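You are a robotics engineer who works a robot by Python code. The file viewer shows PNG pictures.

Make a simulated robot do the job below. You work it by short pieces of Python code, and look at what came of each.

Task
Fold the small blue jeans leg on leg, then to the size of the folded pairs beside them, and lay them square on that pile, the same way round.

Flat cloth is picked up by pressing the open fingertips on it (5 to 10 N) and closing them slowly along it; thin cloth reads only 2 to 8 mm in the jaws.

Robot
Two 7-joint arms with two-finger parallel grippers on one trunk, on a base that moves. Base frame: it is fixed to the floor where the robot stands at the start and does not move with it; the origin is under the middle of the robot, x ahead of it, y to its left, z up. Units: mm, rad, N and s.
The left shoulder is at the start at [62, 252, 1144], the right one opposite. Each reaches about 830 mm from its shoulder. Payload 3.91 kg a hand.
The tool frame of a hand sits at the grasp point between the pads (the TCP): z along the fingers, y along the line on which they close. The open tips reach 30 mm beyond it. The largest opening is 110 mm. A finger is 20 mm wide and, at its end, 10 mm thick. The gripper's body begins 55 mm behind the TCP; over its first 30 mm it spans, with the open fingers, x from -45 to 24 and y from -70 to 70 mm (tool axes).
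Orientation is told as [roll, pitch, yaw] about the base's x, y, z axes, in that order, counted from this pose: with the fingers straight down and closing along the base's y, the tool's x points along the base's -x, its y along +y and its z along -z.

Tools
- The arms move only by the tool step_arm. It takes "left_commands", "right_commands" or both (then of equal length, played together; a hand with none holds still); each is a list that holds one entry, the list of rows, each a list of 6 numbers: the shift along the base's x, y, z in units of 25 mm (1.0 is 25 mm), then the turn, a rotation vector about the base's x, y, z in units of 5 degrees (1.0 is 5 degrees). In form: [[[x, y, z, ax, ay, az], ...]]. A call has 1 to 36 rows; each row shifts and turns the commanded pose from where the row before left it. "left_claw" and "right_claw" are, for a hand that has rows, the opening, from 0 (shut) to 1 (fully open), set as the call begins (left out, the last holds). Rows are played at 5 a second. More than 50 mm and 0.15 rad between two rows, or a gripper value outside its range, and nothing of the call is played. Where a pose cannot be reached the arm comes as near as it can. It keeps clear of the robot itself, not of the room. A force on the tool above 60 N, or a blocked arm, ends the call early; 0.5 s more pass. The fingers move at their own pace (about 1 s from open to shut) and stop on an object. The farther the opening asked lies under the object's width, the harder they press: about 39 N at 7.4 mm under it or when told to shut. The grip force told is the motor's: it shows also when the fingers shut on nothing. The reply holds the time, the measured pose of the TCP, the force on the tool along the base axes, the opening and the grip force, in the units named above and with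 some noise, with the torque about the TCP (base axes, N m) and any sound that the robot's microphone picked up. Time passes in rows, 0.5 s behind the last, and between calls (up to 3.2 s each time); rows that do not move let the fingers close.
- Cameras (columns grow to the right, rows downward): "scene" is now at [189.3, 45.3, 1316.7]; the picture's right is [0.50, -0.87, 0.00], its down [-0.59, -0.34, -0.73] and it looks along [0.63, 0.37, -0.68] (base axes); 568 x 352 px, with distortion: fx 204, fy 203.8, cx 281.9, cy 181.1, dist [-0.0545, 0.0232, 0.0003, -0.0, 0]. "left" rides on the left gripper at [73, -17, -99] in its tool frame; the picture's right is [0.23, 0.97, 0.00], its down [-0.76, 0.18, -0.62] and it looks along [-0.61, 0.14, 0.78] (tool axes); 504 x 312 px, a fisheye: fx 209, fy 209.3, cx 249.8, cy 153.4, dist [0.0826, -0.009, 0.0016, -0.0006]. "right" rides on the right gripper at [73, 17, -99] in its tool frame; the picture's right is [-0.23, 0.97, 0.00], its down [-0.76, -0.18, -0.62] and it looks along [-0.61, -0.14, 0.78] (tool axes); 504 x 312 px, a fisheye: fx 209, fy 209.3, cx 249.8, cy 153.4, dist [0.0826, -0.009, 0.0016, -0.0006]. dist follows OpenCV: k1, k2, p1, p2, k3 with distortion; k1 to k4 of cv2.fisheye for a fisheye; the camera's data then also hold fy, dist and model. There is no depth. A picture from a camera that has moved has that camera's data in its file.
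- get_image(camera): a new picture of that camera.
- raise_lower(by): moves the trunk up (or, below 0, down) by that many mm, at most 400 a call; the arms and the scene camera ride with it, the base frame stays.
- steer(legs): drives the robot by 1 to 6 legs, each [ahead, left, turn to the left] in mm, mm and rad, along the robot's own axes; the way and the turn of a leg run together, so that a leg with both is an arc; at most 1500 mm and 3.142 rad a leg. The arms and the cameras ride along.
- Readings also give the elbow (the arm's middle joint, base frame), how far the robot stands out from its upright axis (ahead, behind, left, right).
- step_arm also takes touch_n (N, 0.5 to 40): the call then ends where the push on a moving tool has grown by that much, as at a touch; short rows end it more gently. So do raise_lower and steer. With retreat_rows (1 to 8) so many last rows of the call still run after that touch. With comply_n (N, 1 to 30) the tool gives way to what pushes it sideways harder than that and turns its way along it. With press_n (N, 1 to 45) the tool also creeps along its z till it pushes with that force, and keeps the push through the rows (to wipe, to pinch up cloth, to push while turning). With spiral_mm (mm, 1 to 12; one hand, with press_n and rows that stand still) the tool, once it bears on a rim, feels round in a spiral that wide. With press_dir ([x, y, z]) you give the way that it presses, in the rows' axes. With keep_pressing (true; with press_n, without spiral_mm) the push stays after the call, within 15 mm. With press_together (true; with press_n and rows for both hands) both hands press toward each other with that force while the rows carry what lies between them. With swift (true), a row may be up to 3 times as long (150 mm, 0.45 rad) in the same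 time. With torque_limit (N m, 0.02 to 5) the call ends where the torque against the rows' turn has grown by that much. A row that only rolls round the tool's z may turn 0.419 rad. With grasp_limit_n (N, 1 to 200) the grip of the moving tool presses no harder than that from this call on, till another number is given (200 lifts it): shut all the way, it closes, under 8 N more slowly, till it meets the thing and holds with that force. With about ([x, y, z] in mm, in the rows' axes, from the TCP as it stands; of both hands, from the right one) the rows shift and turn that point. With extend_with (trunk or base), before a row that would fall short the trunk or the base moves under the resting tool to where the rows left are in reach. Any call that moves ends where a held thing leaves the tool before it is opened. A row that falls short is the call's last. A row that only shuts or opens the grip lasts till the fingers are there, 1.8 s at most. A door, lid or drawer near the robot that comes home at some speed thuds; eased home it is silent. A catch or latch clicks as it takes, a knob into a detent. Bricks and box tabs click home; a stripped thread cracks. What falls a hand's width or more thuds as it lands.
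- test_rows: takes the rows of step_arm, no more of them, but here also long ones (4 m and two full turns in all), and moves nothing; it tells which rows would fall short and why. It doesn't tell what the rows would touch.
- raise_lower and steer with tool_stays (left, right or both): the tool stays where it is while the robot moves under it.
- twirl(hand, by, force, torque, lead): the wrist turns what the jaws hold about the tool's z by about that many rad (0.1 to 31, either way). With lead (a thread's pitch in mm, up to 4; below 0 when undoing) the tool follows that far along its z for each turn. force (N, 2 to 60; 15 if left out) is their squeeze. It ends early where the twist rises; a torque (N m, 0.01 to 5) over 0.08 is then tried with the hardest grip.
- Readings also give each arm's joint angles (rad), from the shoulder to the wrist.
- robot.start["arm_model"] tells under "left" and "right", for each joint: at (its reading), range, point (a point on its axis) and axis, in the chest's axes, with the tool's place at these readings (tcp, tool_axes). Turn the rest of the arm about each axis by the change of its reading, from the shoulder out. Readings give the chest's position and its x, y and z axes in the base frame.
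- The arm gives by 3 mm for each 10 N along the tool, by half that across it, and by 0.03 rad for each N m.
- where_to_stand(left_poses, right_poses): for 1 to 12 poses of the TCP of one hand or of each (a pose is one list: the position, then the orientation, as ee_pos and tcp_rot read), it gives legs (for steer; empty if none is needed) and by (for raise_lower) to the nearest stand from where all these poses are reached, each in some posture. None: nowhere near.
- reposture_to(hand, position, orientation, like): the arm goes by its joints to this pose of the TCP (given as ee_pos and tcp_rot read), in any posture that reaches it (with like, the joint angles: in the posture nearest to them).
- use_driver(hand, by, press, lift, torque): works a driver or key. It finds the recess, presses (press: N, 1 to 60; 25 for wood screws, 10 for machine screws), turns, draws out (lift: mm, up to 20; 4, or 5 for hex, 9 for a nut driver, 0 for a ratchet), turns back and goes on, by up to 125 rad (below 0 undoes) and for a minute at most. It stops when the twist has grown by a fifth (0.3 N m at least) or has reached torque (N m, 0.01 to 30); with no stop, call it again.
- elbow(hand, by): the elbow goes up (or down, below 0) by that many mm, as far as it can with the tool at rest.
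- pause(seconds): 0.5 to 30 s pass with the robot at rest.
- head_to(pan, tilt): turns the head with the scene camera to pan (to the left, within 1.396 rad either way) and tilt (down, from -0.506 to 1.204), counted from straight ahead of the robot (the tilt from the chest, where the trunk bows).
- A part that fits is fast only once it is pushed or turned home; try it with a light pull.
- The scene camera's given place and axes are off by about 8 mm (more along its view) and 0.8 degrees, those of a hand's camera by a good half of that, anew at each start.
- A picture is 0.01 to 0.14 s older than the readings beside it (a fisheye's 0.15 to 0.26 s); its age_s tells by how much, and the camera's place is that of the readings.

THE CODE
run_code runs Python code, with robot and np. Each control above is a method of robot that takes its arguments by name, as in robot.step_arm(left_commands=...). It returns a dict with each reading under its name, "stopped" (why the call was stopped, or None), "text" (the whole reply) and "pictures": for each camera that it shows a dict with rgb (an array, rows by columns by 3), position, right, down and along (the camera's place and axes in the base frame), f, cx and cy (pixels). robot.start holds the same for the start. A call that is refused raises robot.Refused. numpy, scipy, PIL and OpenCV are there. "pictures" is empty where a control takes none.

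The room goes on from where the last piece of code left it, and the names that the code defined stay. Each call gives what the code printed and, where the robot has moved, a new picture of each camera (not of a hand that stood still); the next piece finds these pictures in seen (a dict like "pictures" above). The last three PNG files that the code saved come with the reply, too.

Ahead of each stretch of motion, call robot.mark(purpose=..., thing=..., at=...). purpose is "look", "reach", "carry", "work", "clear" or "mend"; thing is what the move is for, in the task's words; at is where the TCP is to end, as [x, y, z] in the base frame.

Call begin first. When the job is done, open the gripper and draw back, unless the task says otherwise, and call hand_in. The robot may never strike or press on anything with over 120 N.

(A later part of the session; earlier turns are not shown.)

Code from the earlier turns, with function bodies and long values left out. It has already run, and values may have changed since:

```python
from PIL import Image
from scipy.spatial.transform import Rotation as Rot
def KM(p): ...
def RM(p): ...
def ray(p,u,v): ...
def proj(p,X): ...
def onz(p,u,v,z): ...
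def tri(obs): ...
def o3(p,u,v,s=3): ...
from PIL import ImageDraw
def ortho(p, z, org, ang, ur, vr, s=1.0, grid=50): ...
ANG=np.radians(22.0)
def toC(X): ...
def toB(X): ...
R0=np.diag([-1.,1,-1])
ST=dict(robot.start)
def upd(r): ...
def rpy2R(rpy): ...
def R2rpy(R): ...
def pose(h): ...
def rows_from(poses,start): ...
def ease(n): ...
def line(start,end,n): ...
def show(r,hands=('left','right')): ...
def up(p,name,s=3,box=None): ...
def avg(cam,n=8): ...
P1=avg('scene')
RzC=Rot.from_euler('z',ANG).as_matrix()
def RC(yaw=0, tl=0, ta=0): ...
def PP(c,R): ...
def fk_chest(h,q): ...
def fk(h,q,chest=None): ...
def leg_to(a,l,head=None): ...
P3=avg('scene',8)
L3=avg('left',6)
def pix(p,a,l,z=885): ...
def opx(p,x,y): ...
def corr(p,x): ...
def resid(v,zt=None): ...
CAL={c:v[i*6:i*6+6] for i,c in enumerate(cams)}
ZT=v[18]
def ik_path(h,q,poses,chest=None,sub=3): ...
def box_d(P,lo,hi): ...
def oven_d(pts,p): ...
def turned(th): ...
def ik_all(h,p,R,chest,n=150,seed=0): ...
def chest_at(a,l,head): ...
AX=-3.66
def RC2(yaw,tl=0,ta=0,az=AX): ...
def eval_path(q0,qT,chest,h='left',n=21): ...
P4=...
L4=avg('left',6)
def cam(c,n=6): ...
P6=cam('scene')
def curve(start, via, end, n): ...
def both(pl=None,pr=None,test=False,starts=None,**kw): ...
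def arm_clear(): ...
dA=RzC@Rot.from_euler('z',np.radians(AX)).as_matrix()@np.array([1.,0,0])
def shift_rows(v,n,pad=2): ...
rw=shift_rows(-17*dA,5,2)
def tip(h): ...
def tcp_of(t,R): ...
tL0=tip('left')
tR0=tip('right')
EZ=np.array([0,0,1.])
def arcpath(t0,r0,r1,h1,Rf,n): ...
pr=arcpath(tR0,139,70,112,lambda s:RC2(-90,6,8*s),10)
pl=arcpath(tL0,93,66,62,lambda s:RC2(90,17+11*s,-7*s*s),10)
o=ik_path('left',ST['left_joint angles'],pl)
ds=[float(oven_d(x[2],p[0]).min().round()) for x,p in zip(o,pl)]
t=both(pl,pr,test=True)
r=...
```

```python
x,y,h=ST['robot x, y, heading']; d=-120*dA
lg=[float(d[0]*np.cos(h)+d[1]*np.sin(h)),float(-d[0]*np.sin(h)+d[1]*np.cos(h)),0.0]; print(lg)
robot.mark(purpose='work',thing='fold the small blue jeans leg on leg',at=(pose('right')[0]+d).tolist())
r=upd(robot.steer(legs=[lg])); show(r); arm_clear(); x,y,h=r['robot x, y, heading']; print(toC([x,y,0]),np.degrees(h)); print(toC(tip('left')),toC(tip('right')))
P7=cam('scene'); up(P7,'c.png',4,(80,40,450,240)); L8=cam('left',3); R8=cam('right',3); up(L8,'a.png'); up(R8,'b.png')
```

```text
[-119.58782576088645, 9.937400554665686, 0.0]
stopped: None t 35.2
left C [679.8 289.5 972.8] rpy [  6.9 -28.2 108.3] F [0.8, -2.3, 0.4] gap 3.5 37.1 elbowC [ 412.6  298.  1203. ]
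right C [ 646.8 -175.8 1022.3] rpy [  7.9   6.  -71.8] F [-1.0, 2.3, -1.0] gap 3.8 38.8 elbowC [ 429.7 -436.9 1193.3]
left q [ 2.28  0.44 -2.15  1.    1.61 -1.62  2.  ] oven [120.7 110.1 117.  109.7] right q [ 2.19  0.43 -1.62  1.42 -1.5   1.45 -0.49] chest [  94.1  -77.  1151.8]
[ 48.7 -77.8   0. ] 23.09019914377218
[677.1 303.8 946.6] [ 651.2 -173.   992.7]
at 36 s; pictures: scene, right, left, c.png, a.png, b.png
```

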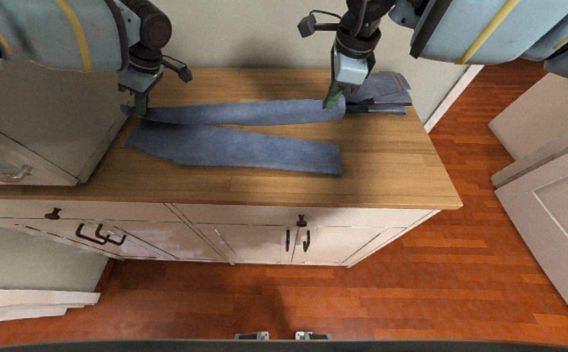

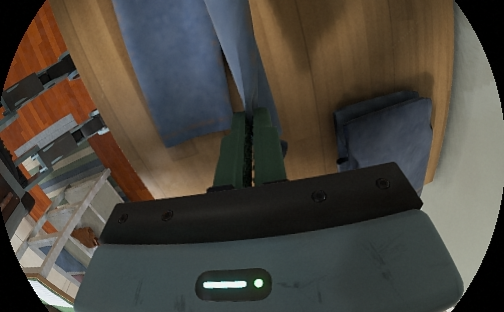

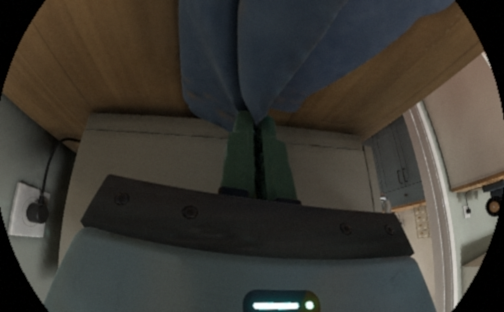

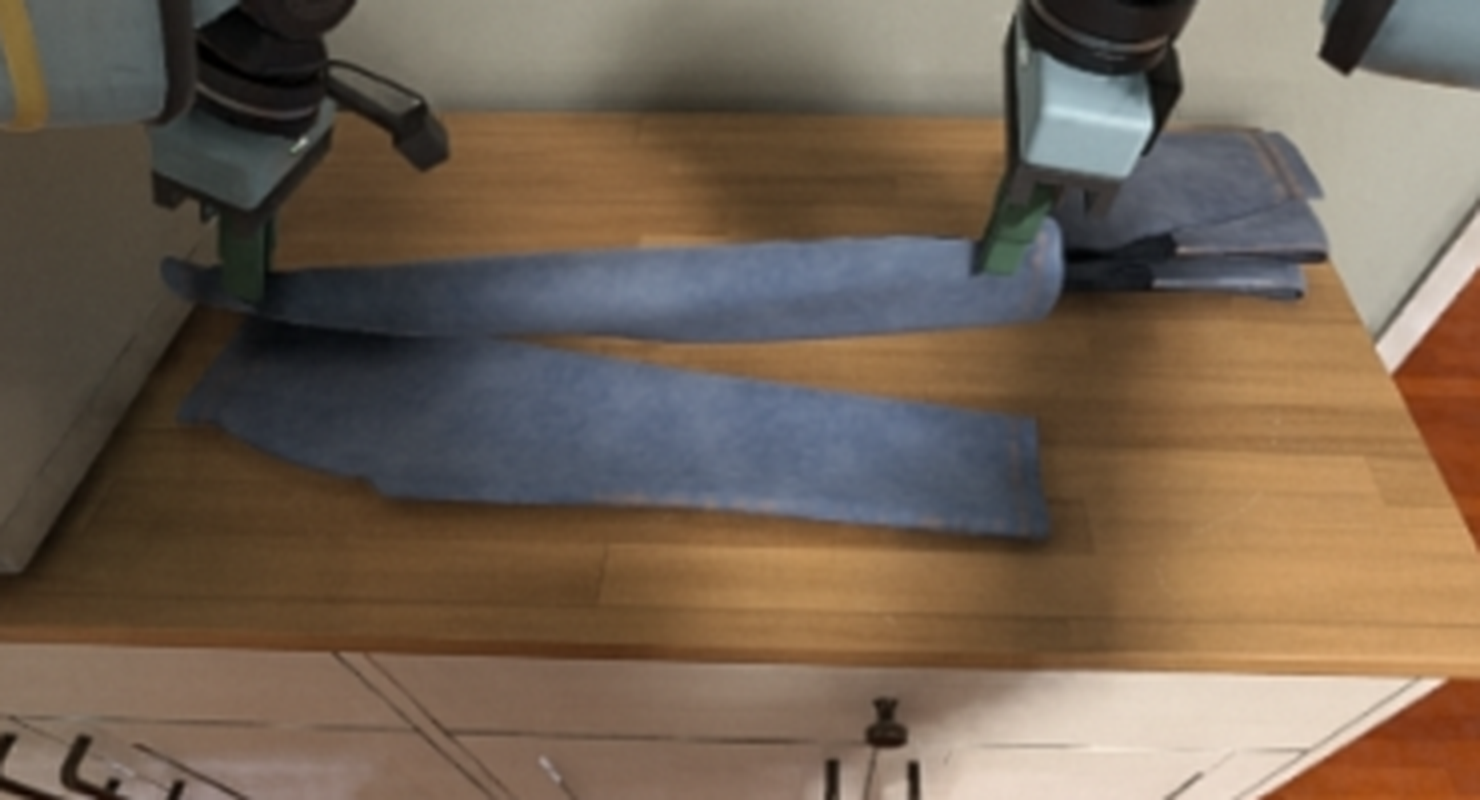

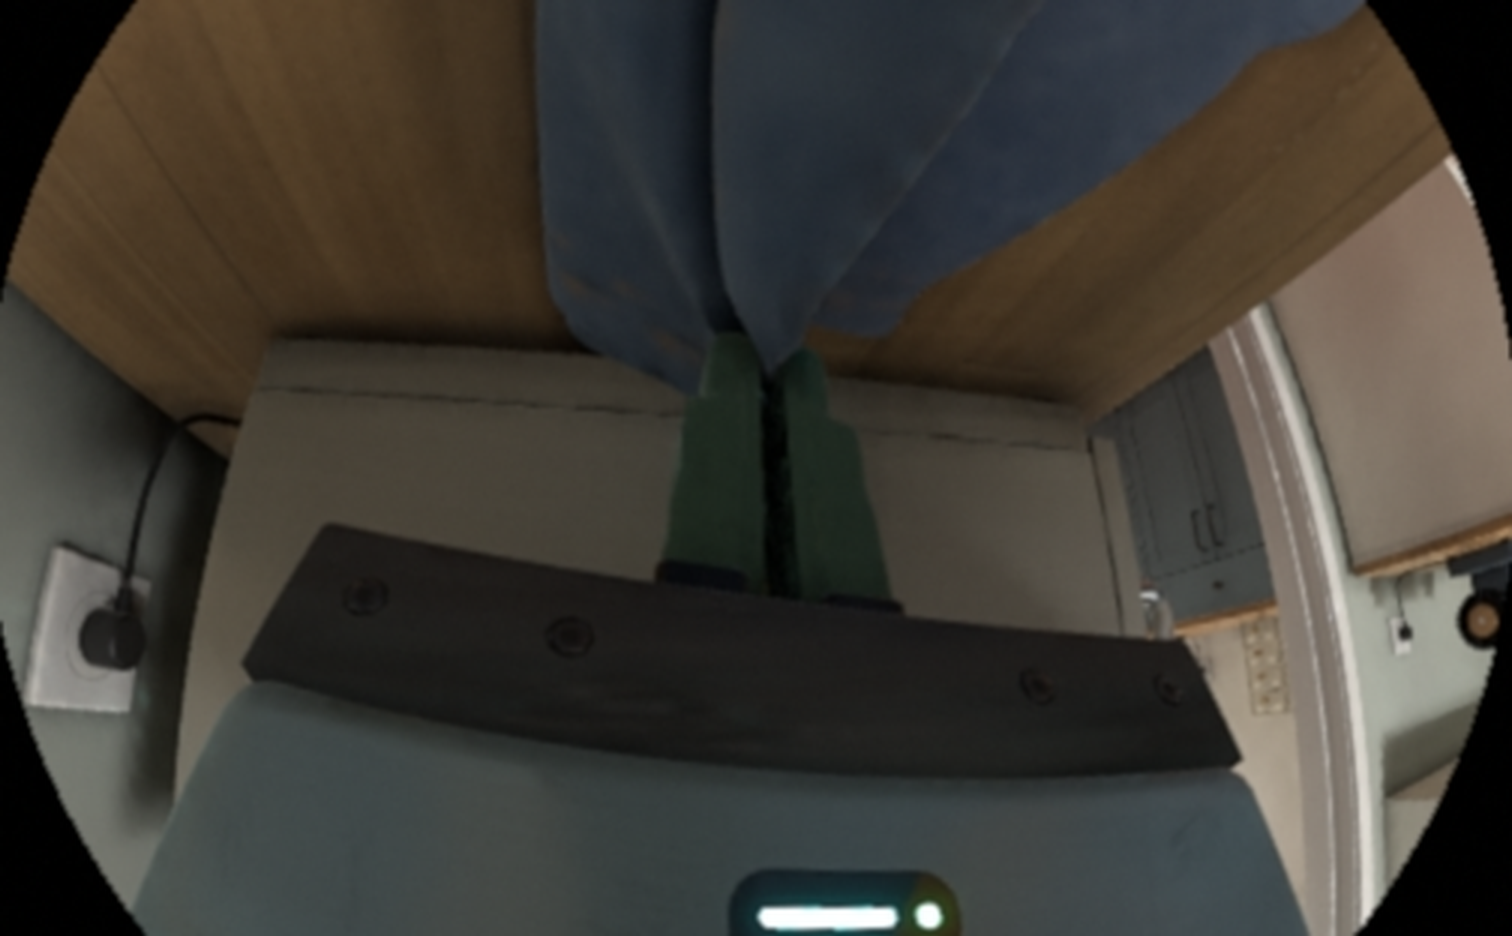

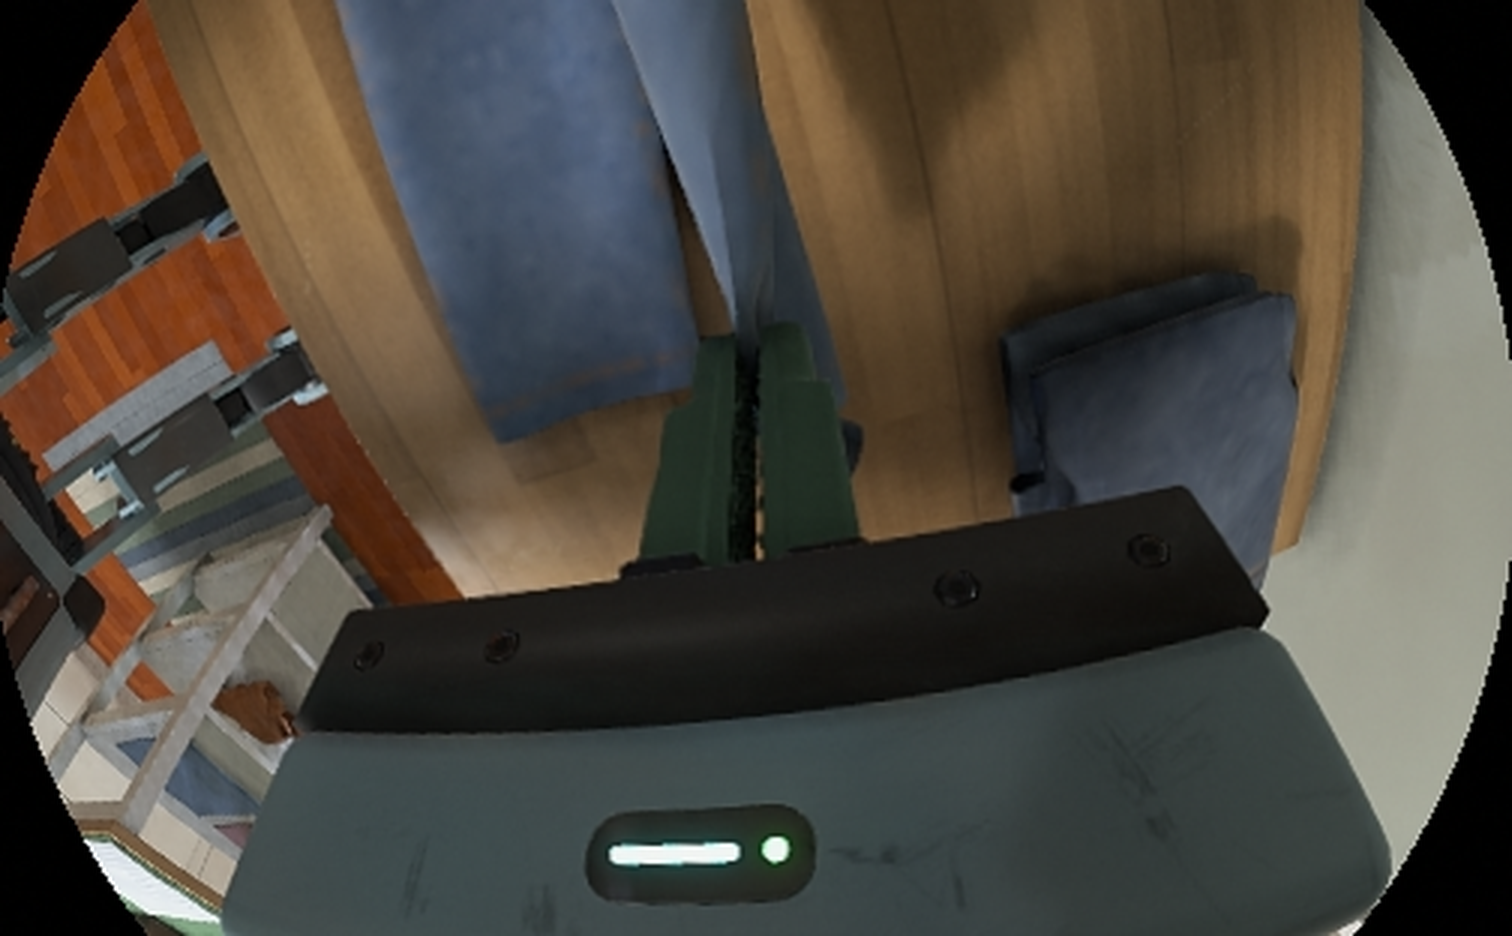

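```python
def RC3(yaw,tl,ta,az=AX):
    # lean about the closing axis first, then roll about the fold axis
    return Rot.from_euler('z',np.radians(az)).as_matrix()@RzC@Rot.from_euler('y',-np.radians(ta)).as_matrix()@Rot.from_euler('x',np.radians(tl)).as_matrix()@Rot.from_euler('z',np.radians(yaw)).as_matrix()@R0
def tipcurve(h,via,end,R1,n,rot_pow=1.0):
    t0=tip(h); Ra=pose(h)[1]; rv=Rot.from_matrix(R1@Ra.T).as_rotvec()
    return [tcp_of((1-s)**2*t0+2*s*(1-s)*via+s*s*end,Rot.from_rotvec(rv*s**rot_pow).as_matrix()@Ra) for s in ease(n)]
for tl in (15,20,25):
    pl=tipcurve('left',toB([640,305,948]),toB([628,306,910]),RC3(90,tl,42),14)
    o=ik_path('left',ST['left_joint angles'],pl); print(tl,np.min([oven_d(x[2],p[0]) for x,p in zip(o,pl)],0),toC(o[-1][2][3]),np.array2string(o[-1][0],precision=2))
pl=tipcurve('left',toB([640,305,948]),toB([628,306,910]),RC3(90,20,42),14)
pr=tipcurve('right',toB([600,-169,965]),toB([561,-166,908]),RC3(-90,3,45),14)
print(both(pl,pr,test=True))
```

```text
15 [108.3  61.6  61.6 100.5] [ 278.9  459.3 1183.7] [ 2.35  1.07 -2.21  2.02  0.71 -1.04  2.89]
20 [108.6  64.5  64.5 103. ] [ 295.5  447.5 1190.6] [ 2.36  1.01 -2.25  2.02  0.68 -1.14  2.97]
25 [108.6  68.   68.  105.5] [ 310.2  437.2 1188. ] [ 2.33  0.96 -2.22  2.01  0.67 -1.25  3.  ]
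every row is in reach
at 36 s; pictures: scene
```

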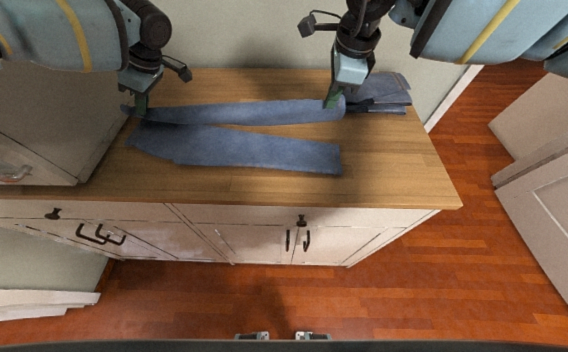

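```python
x,y,h=ST['robot x, y, heading']; b=toC([x,y,0])
for da,dl in [(0,0),(0,-80),(0,-120),(-15,-100)]:
    ch=chest_at(b[0]+da,b[1]+dl,h)
    q=ik_path('left',ST['left_joint angles'],[pose('left')]*5,ch)[-1]
    for tl,ta in ((20,20),(20,30),(15,40)):
        pl=tipcurve('left',toB([640,305,948]),toB([628,306,910]),RC3(90,tl,ta),14)
        o=ik_path('left',q[0],pl,ch); print(da,dl,round(q[1],1),round(q[0][3],2),(tl,ta),np.min([oven_d(x_[2],p[0]) for x_,p in zip(o,pl)],0),toC(o[-1][2][3]),np.array2string(o[-1][0],precision=2))
```

```text
0 0 0.0 1.01 (20, 20) [108.1  60.5  60.5 103.6] [ 327.3  418.1 1209.8] [ 2.39  0.87 -2.19  1.78  1.22 -1.23  2.54]
0 0 0.0 1.01 (20, 30) [108.   62.8  62.8 103.3] [ 310.9  433.4 1203.7] [ 2.4   0.94 -2.22  1.9   1.   -1.17  2.73]
0 0 0.0 1.01 (15, 40) [108.4  61.4  61.4 100.6] [ 281.6  457.3 1186.3] [ 2.36  1.06 -2.21  2.01  0.77 -1.05  2.85]
0 -80 0.0 0.94 (20, 20) [153.2  98.6  97.1 103.6] [ 290.9  369.2 1198.4] [ 2.41  1.02 -2.21  1.7   1.22 -1.17  2.33]
0 -80 0.0 0.94 (20, 30) [153.7 100.2  99.4 103.3] [ 268.1  384.7 1189.5] [ 2.41  1.1  -2.23  1.82  1.   -1.08  2.51]
0 -80 0.0 0.94 (15, 40) [153.3  98.7  97.2 100.6] [ 234.4  403.1 1172. ] [ 2.38  1.23 -2.21  1.91  0.82 -0.92  2.6 ]
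0 -120 0.0 0.86 (20, 20) [179.  119.5 114.3 103.6] [ 275.9  339.7 1192.7] [ 2.41  1.08 -2.21  1.64  1.23 -1.13  2.22]
0 -120 0.0 0.86 (20, 30) [179.  120.8 117.5 103.3] [ 250.5  354.7 1183.1] [ 2.41  1.17 -2.23  1.76  1.02 -1.03  2.39]
0 -120 0.0 0.86 (15, 40) [178.9 119.4 114.4 100.6] [ 216.3  370.4 1166.1] [ 2.38  1.29 -2.21  1.84  0.87 -0.85  2.47]
-15 -100 0.0 0.76 (20, 20) [176.6 115.6 110.3 103.6] [ 279.9  346.9 1196.1] [ 2.39  1.01 -2.2   1.6   1.25 -1.13  2.25]
-15 -100 0.0 0.76 (20, 30) [176.8 117.5 113.8 103.3] [ 256.2  363.2 1188.2] [ 2.39  1.1  -2.22  1.73  1.04 -1.03  2.44]
-15 -100 0.0 0.76 (15, 40) [177.2 116.1 110.7 100.6] [ 223.1  381.6 1171.6] [ 2.36  1.22 -2.2   1.82  0.86 -0.86  2.53]
at 36 s; pictures: none, as the robot has not moved
```

```python
robot.mark(purpose='work',thing='fold the small blue jeans leg on leg',at=toB([540,-167,929]).tolist())
lg=leg_to(b[0],b[1]-110,h); lg[2]=0.0
r=upd(robot.steer(legs=[lg],tool_stays='both')); show(r); arm_clear(); print(toC(tip('left')),toC(tip('right')))
pl=tipcurve('left',toB([640,305,948]),toB([628,306,910]),RC3(90,15,42),13)
pr=tipcurve('right',toB([600,-169,965]),toB([561,-166,908]),RC3(-90,3,45),13)
o=ik_path('left',ST['left_joint angles'],pl); d=np.min([oven_d(x_[2],p[0]) for x_,p in zip(o,pl)],0); t=both(pl,pr,test=True); print(d,t)
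if not r['stopped'] and d.min()>90 and 'every row' in t:
    r=both(pl,pr); arm_clear(); print(toC(tip('left')),toC(tip('right')))
P8=cam('scene'); up(P8,'c.png',4,(50,40,450,240)); L8=cam('left',3); R8=cam('right',3); up(L8,'a.png'); up(R8,'b.png')
```

```text
stopped: None t 39.0
left C [680.4 289.  972.6] rpy [  6.9 -28.2 108.4] F [0.8, -2.0, 0.0] gap 3.5 37.0 elbowC [ 395.5  228.5 1194.1]
right C [ 647.6 -176.2 1021. ] rpy [  7.8   6.  -71.8] F [-0.9, 1.6, -1.0] gap 3.8 38.9 elbowC [ 447.3 -449.1 1191.8]
left q [ 2.26  0.57 -2.17  0.89  1.56 -1.55  1.78] oven [190.8 163.5 163.5 110.7] right q [ 2.18  0.14 -1.61  1.19 -1.5   1.46 -0.42] chest [  94.5 -187.4 1151.6]
[677.7 303.2 946.3] [ 651.9 -173.4  991.4]
[172.3 114.4 110.6 100.5] every row is in reach
stopped: None t 42.3
left C [608.  299.2 931.7] rpy [-43.2 -11.  118.4] F [0.2, 0.1, -0.2] gap 3.5 36.8 elbowC [ 212.6  382.2 1154. ]
right C [ 539.5 -165.4  929.4] rpy [ 44.9   2.  -69.5] F [-0.5, 0.2, -0.1] gap 3.5 38.7 elbowC [ 448.6 -451.1 1177. ]
left q [ 2.25  1.32 -2.06  1.87  0.79 -0.87  2.51] oven [231.9 144.4 119.9 100.3] right q [ 2.16  0.14 -1.94  1.97 -2.34  1.47  0.48] chest [  94.3 -187.3 1152.2]
[627.9 305.7 910.2] [ 560.7 -165.3  908.1]
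at 43 s; pictures: scene, right, left, c.png, a.png, b.png
```

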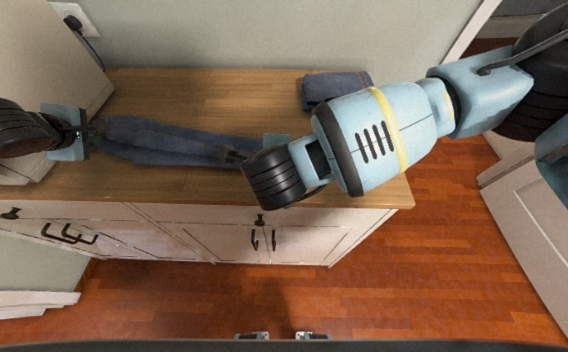

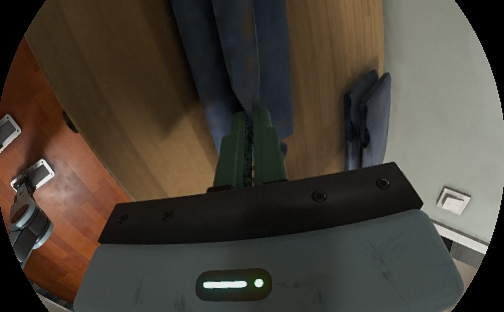

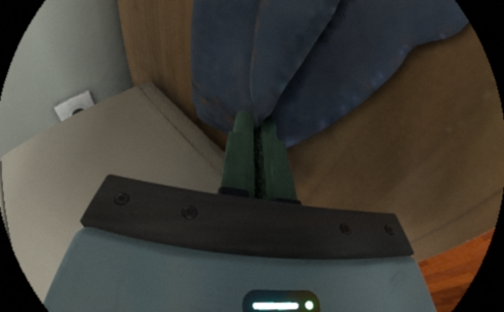

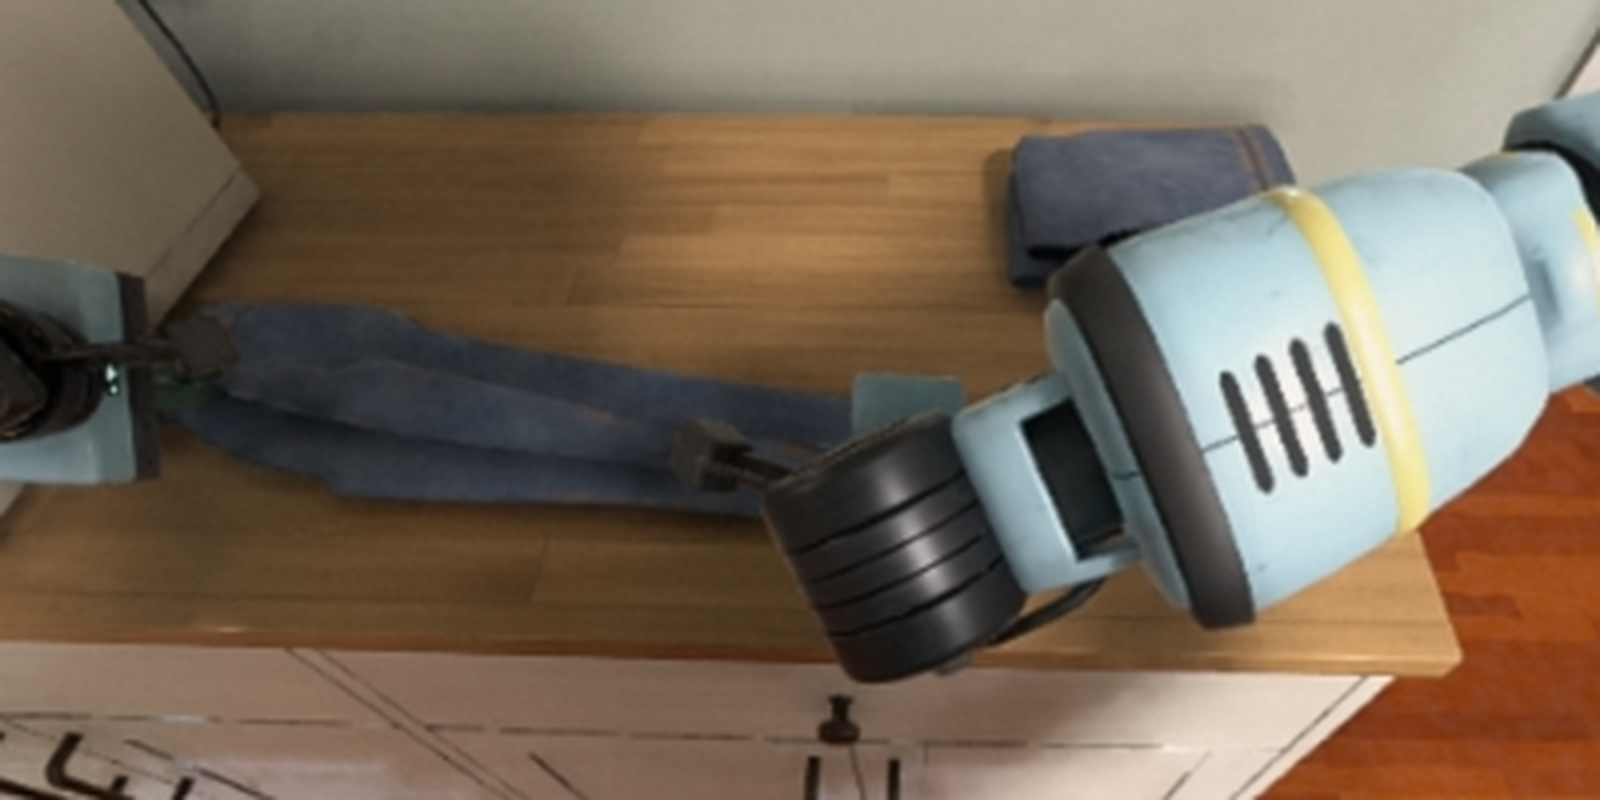

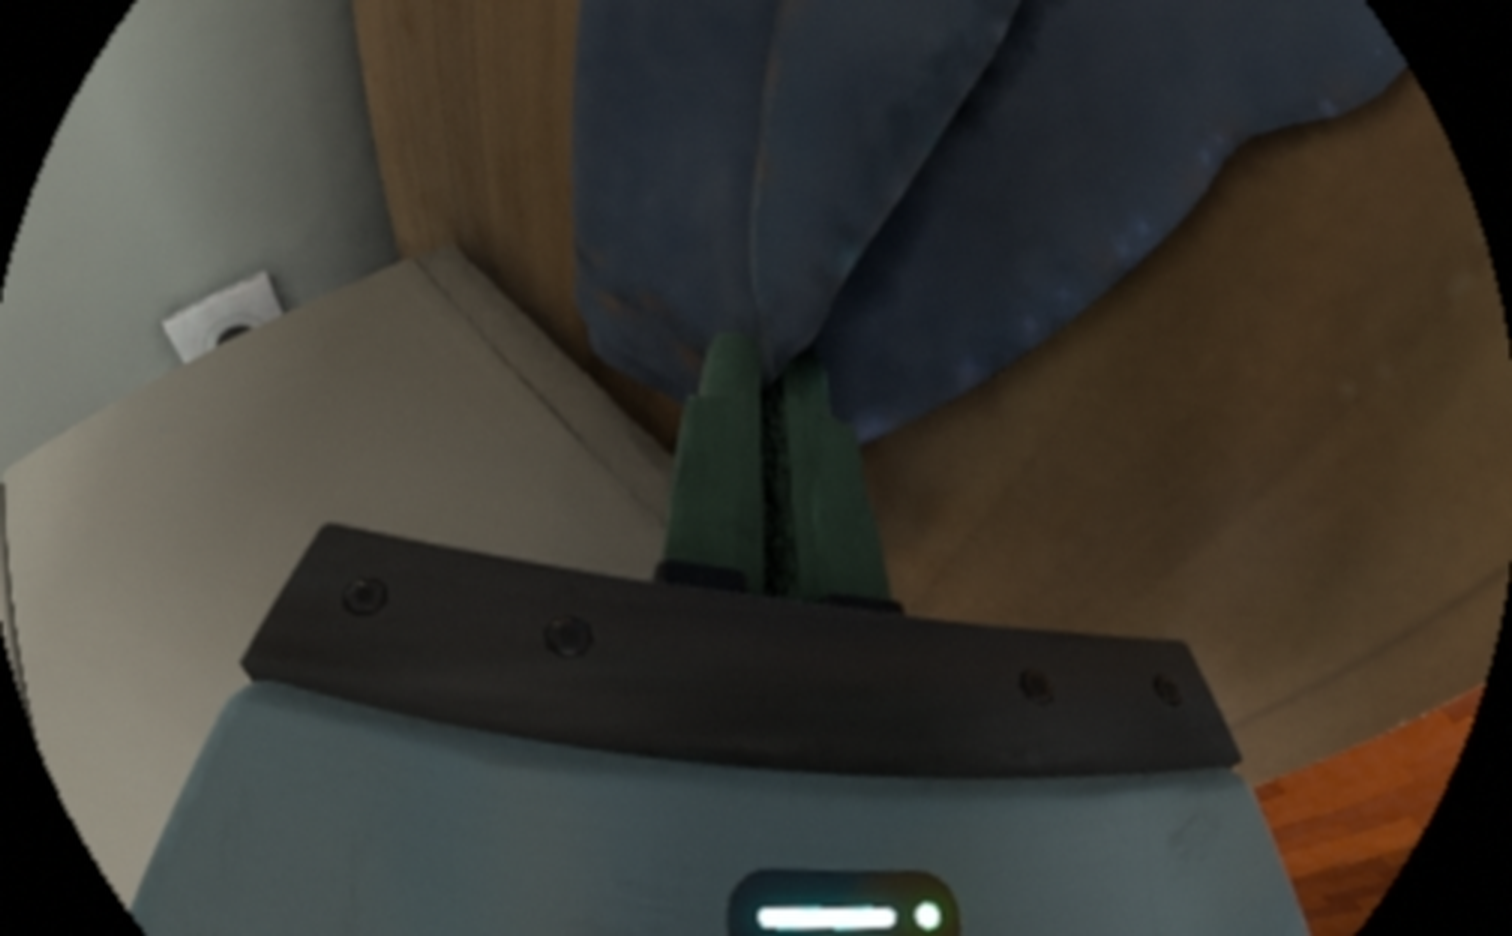

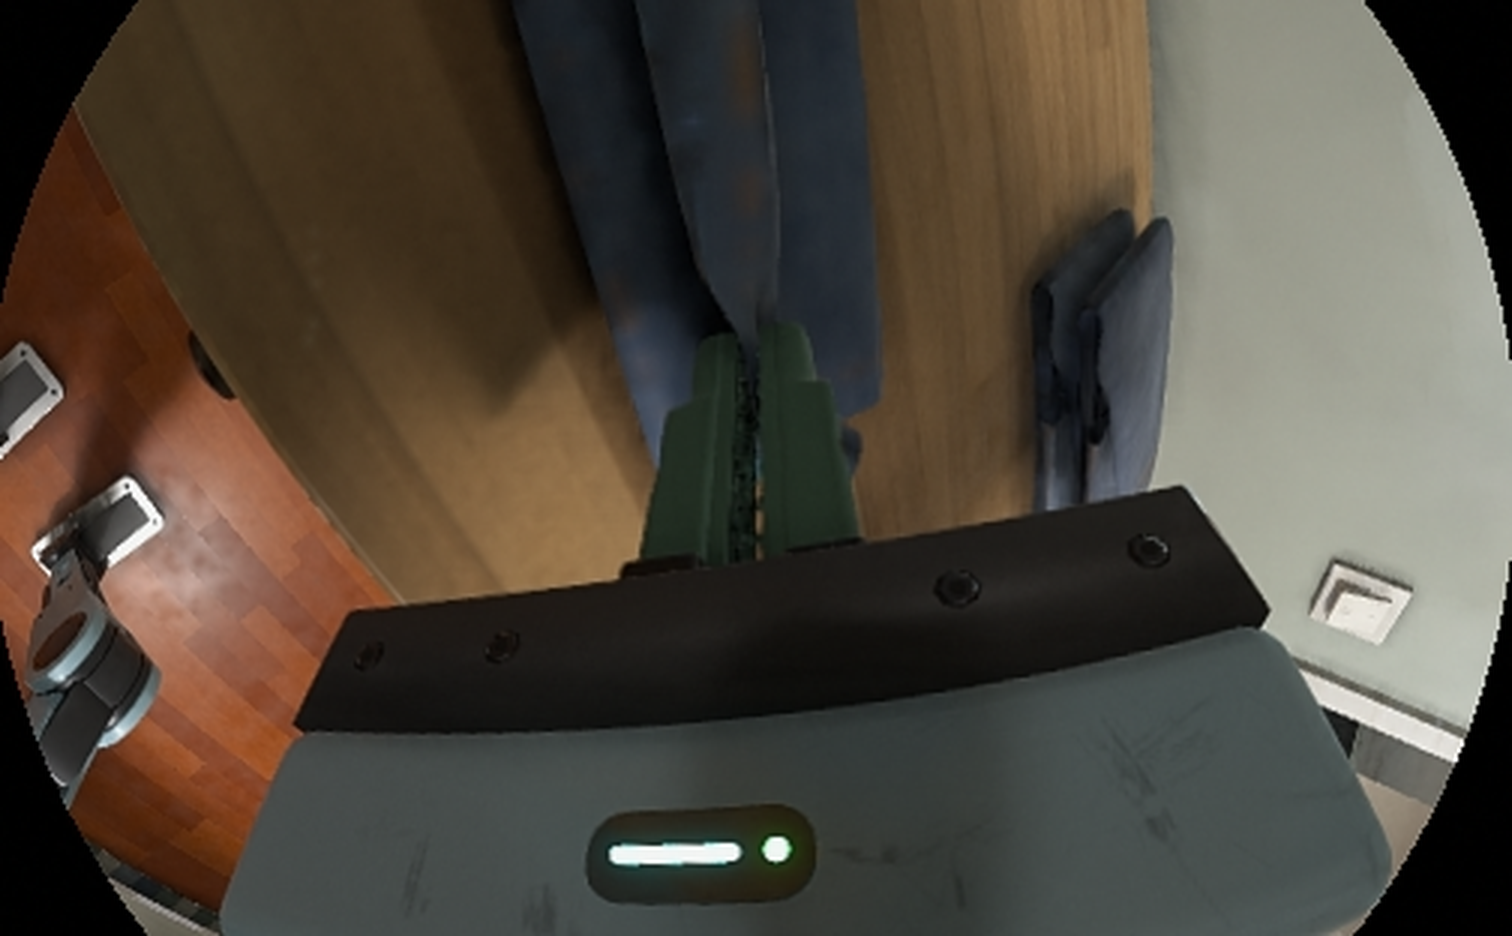

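```python
def outline(I,pts,ur,vr,s,col=(255,0,0)):
    d=ImageDraw.Draw(I); d.line([((vr[1]-l)*s,(ur[1]-a)*s) for a,l in pts],fill=col,width=1); return I
NEAR=[(730,350),(611,361),(609,326),(593,300),(574,250),(565,210),(550,195),(547,40),(527,-213),(621,-218),(659,0),(682,100),(700,185),(720,202)]
ur,vr=(470,800),(-280,420)
ims=[outline(ortho(p,ZT+18,[0,0],ANG,ur,vr,2.2,50),NEAR,ur,vr,2.2) for p in (P8,L8,R8)]
W=Image.new('RGB',(ims[0].width,ims[0].height*2)); W.paste(ims[0],(0,0)); 
W.paste(ims[1].crop((0,0,770,ims[1].height)),(0,ims[0].height)); W.paste(ims[2].crop((770,0,1540,ims[1].height)),(770,ims[0].height)); W.save('a.png')
```

```text
at 43 s; pictures: a.png
```

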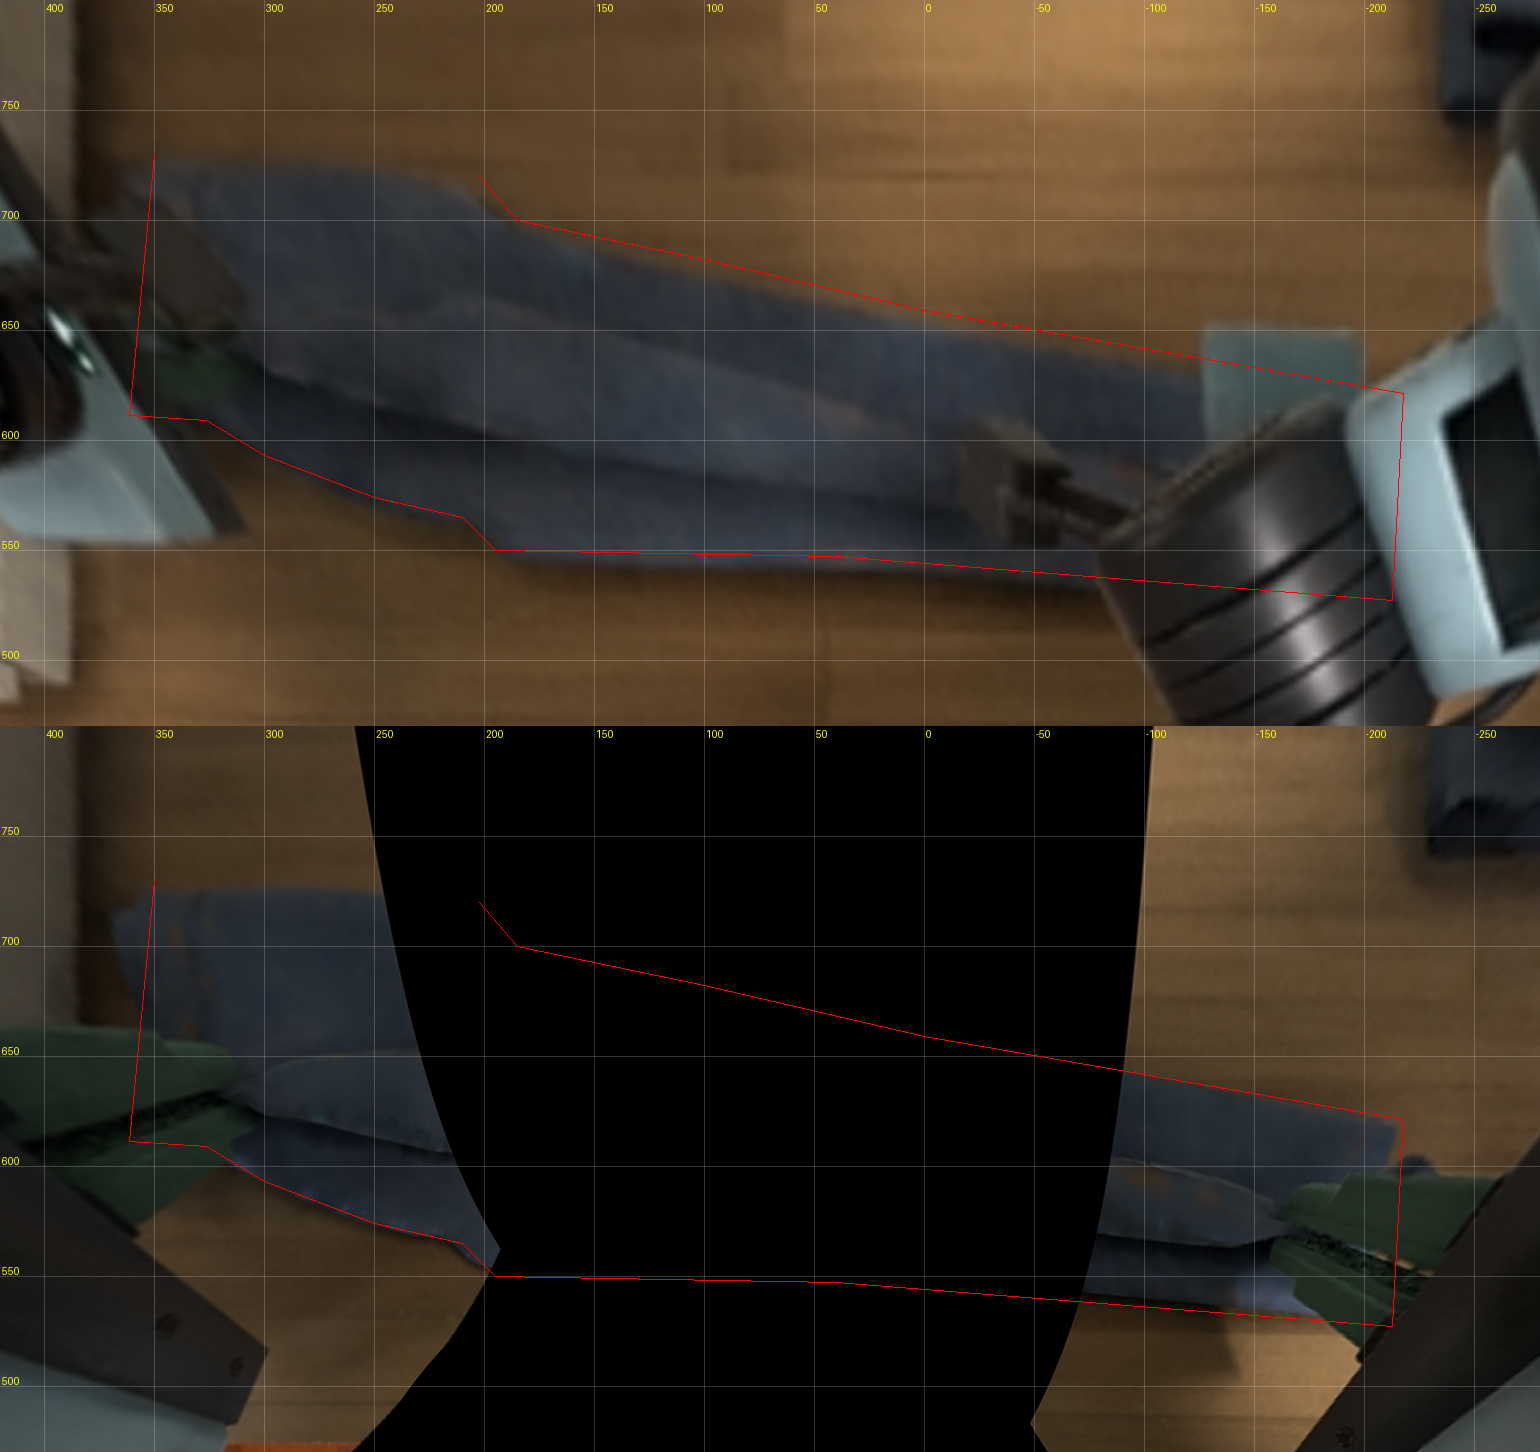

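```python
def hold(h,n): return [pose(h)]*n
tl_,tr_=tip('left'),tip('right')
pl=hold('left',1)+tipcurve('left',tl_-60*dA+4*EZ,tl_-65*dA+75*EZ,RC3(90,15,30),10)
pr=hold('right',1)+tipcurve('right',tr_-60*dA+4*EZ,tr_-65*dA+75*EZ,RC3(-90,3,30),10)
t=both(pl,pr,test=True); print(t)
if 'every row' in t:
    robot.mark(purpose='clear',thing='small blue jeans, folded leg on leg',at=pr[-1][0].tolist())
    r=both(pl,pr,left_claw=26/110,right_claw=26/110); arm_clear()
P9=cam('scene'); L9=cam('left',3); R9=cam('right',3); up(P9,'c.png',4,(50,40,450,240))
def tops(ps,ur,vr,s=2.2,z=18,ol=None,name='a.png'):
    ims=[ortho(p,ZT+z,[0,0],ANG,ur,vr,s,50) for p in ps]
    if ol is not None: ims=[outline(i,ol,ur,vr,s) for i in ims]
    W=Image.new('RGB',(ims[0].width,ims[0].height*len(ims)))
    for k,i in enumerate(ims): W.paste(i,(0,k*i.height))
    W.save(name)
tops([P9,L9,R9],(490,760),(-280,420),2.0,18,NEAR)
```

```text
every row is in reach
stopped: None t 45.4
left C [ 547.5  303.5 1010. ] rpy [-30.6 -13.1 115.9] F [0.1, 0.0, 0.0] gap 26.4 0.0 elbowC [ 174.5  392.2 1161.8]
right C [ 481.2 -162.8 1009. ] rpy [ 30.3   2.5 -70.3] F [-0.4, -0.2, -0.5] gap 25.5 0.1 elbowC [ 440.4 -465.9 1220.1]
left q [ 2.42  1.43 -1.92  2.    1.15 -1.27  2.19] oven [268.1 184.3 133.1  97. ] right q [ 2.27  0.19 -1.69  2.05 -1.9   1.55  0.38] chest [  94.3 -187.3 1152. ]
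at 45 s; pictures: scene, right, left, c.png, a.png
```

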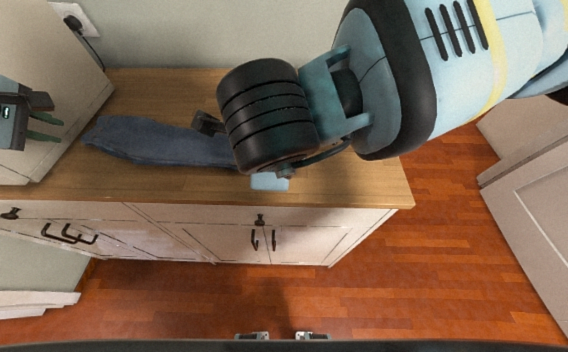

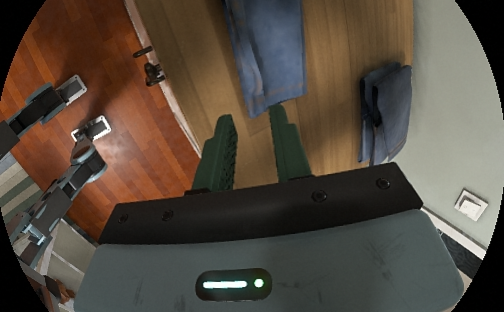

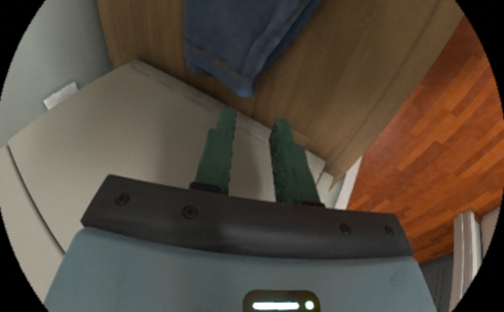

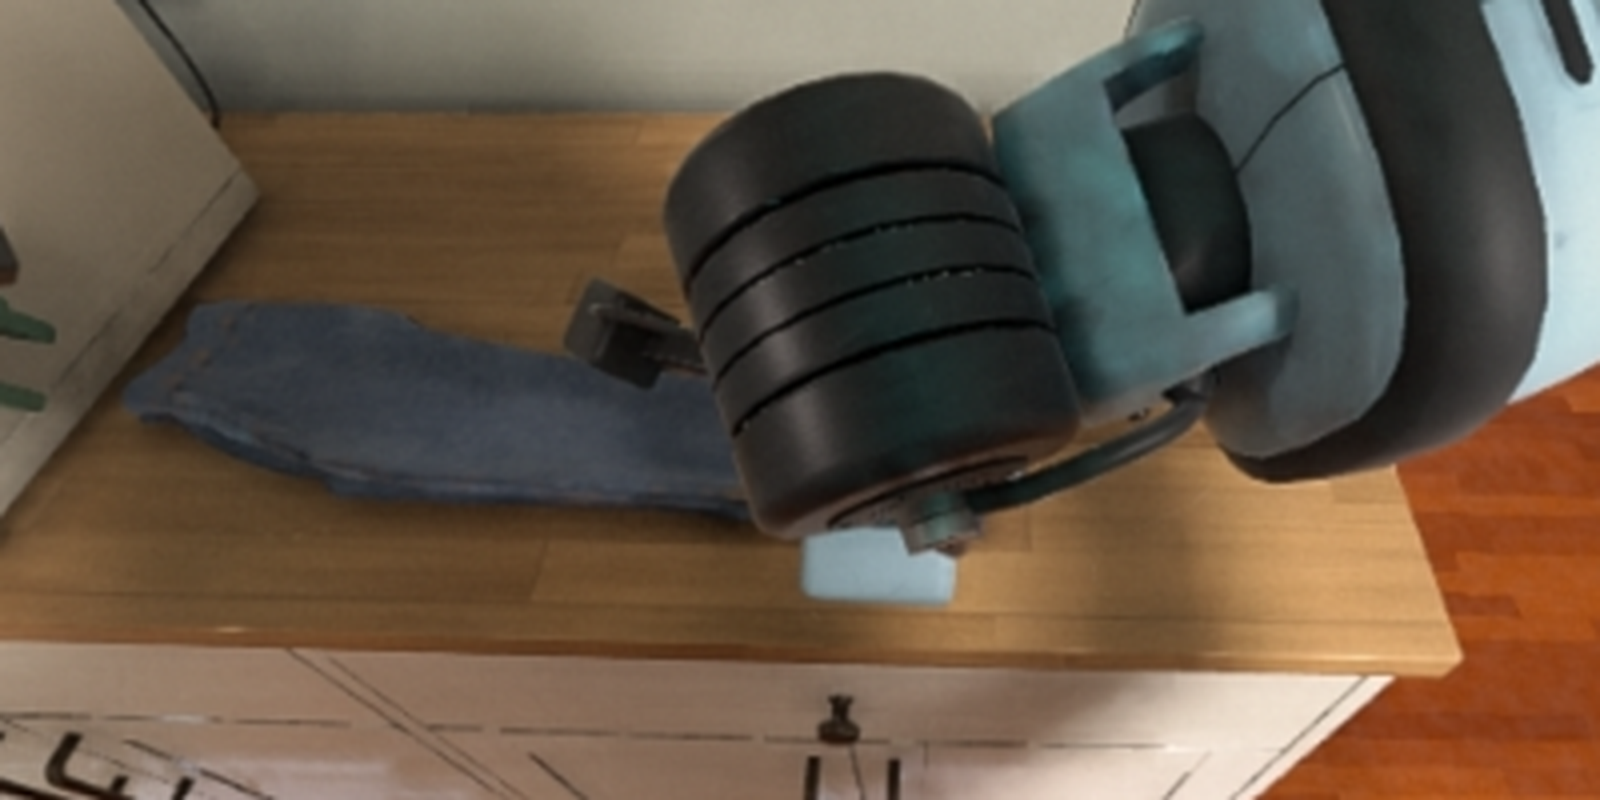

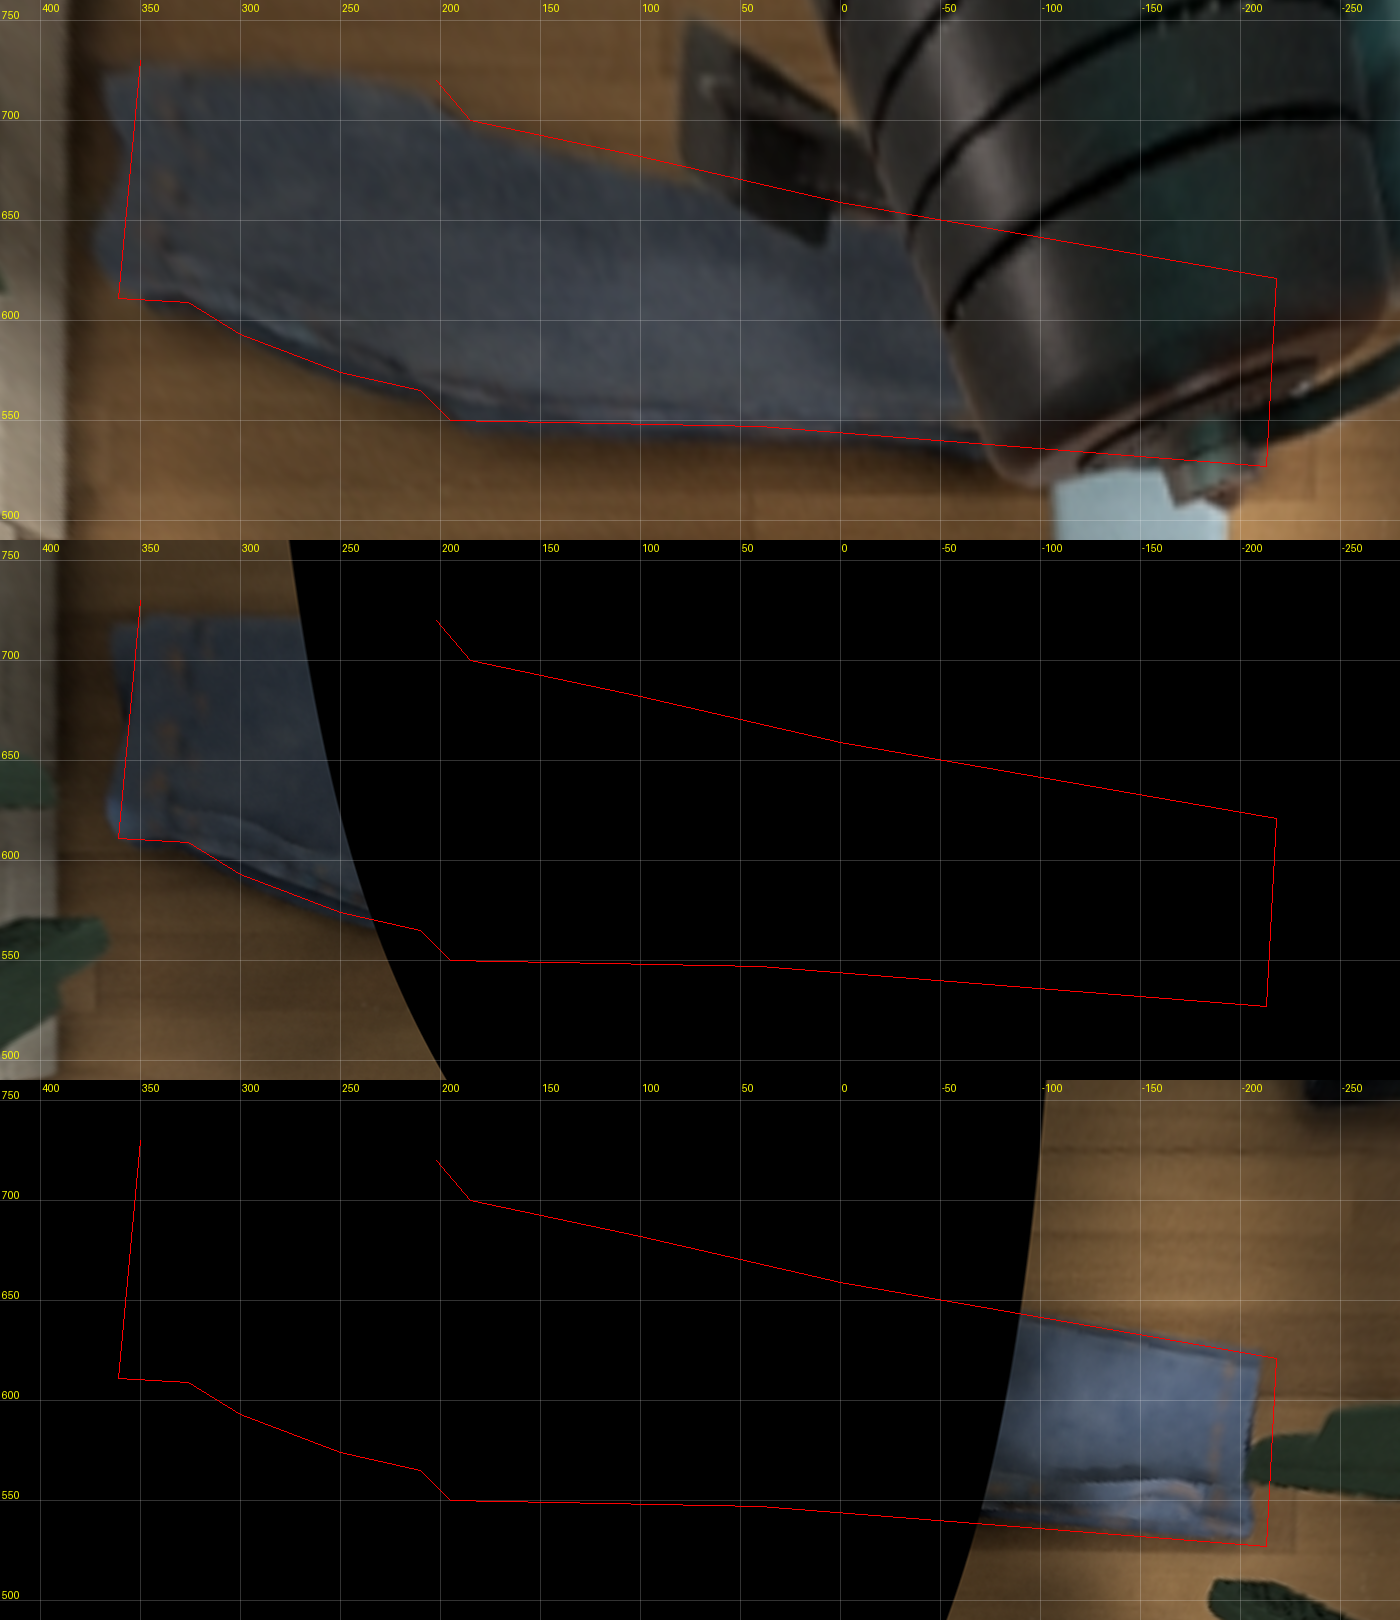

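```python
up(R9,'a.png',6,(200,0,440,190))
P4c=corr(P4,CAL['scene']); P3c=corr(P3,CAL['scene']); L3c=corr(L3,CAL['left']); L4c=corr(L4,CAL['left']); P1c=corr(P1,CAL['scene'])
def crop(p,box,s): 
    im=p['rgb'][box[1]:box[3],box[0]:box[2]].astype(float); im=np.clip((im/ max(np.percentile(im,97),1))**0.8*230,0,255).astype(np.uint8)
    return Image.fromarray(im).resize((im.shape[1]*s,im.shape[0]*s),Image.BICUBIC)
W=Image.new('RGB',(1800,1400))
W.paste(crop(P3c,(320,80,420,150),9),(0,0)); W.paste(crop(P4c,(272,78,372,148),9),(900,0))
W.paste(crop(L3c,(0,115,90,192),10),(0,630)); W.paste(crop(P6,(330,85,430,155),9),(900,630)); W.save('b.png')
print(toC(P3c['position']),toC(P4c['position']),toC(L3c['position']),toC(R9['position']))
```

```text
[ 375.1  -74.3 1284.4] [ 341.6 -239.5 1284.5] [ 453.5  249.  1264.6] [ 447.4  -89.6 1108.2]
at 45 s; pictures: a.png, b.png
```

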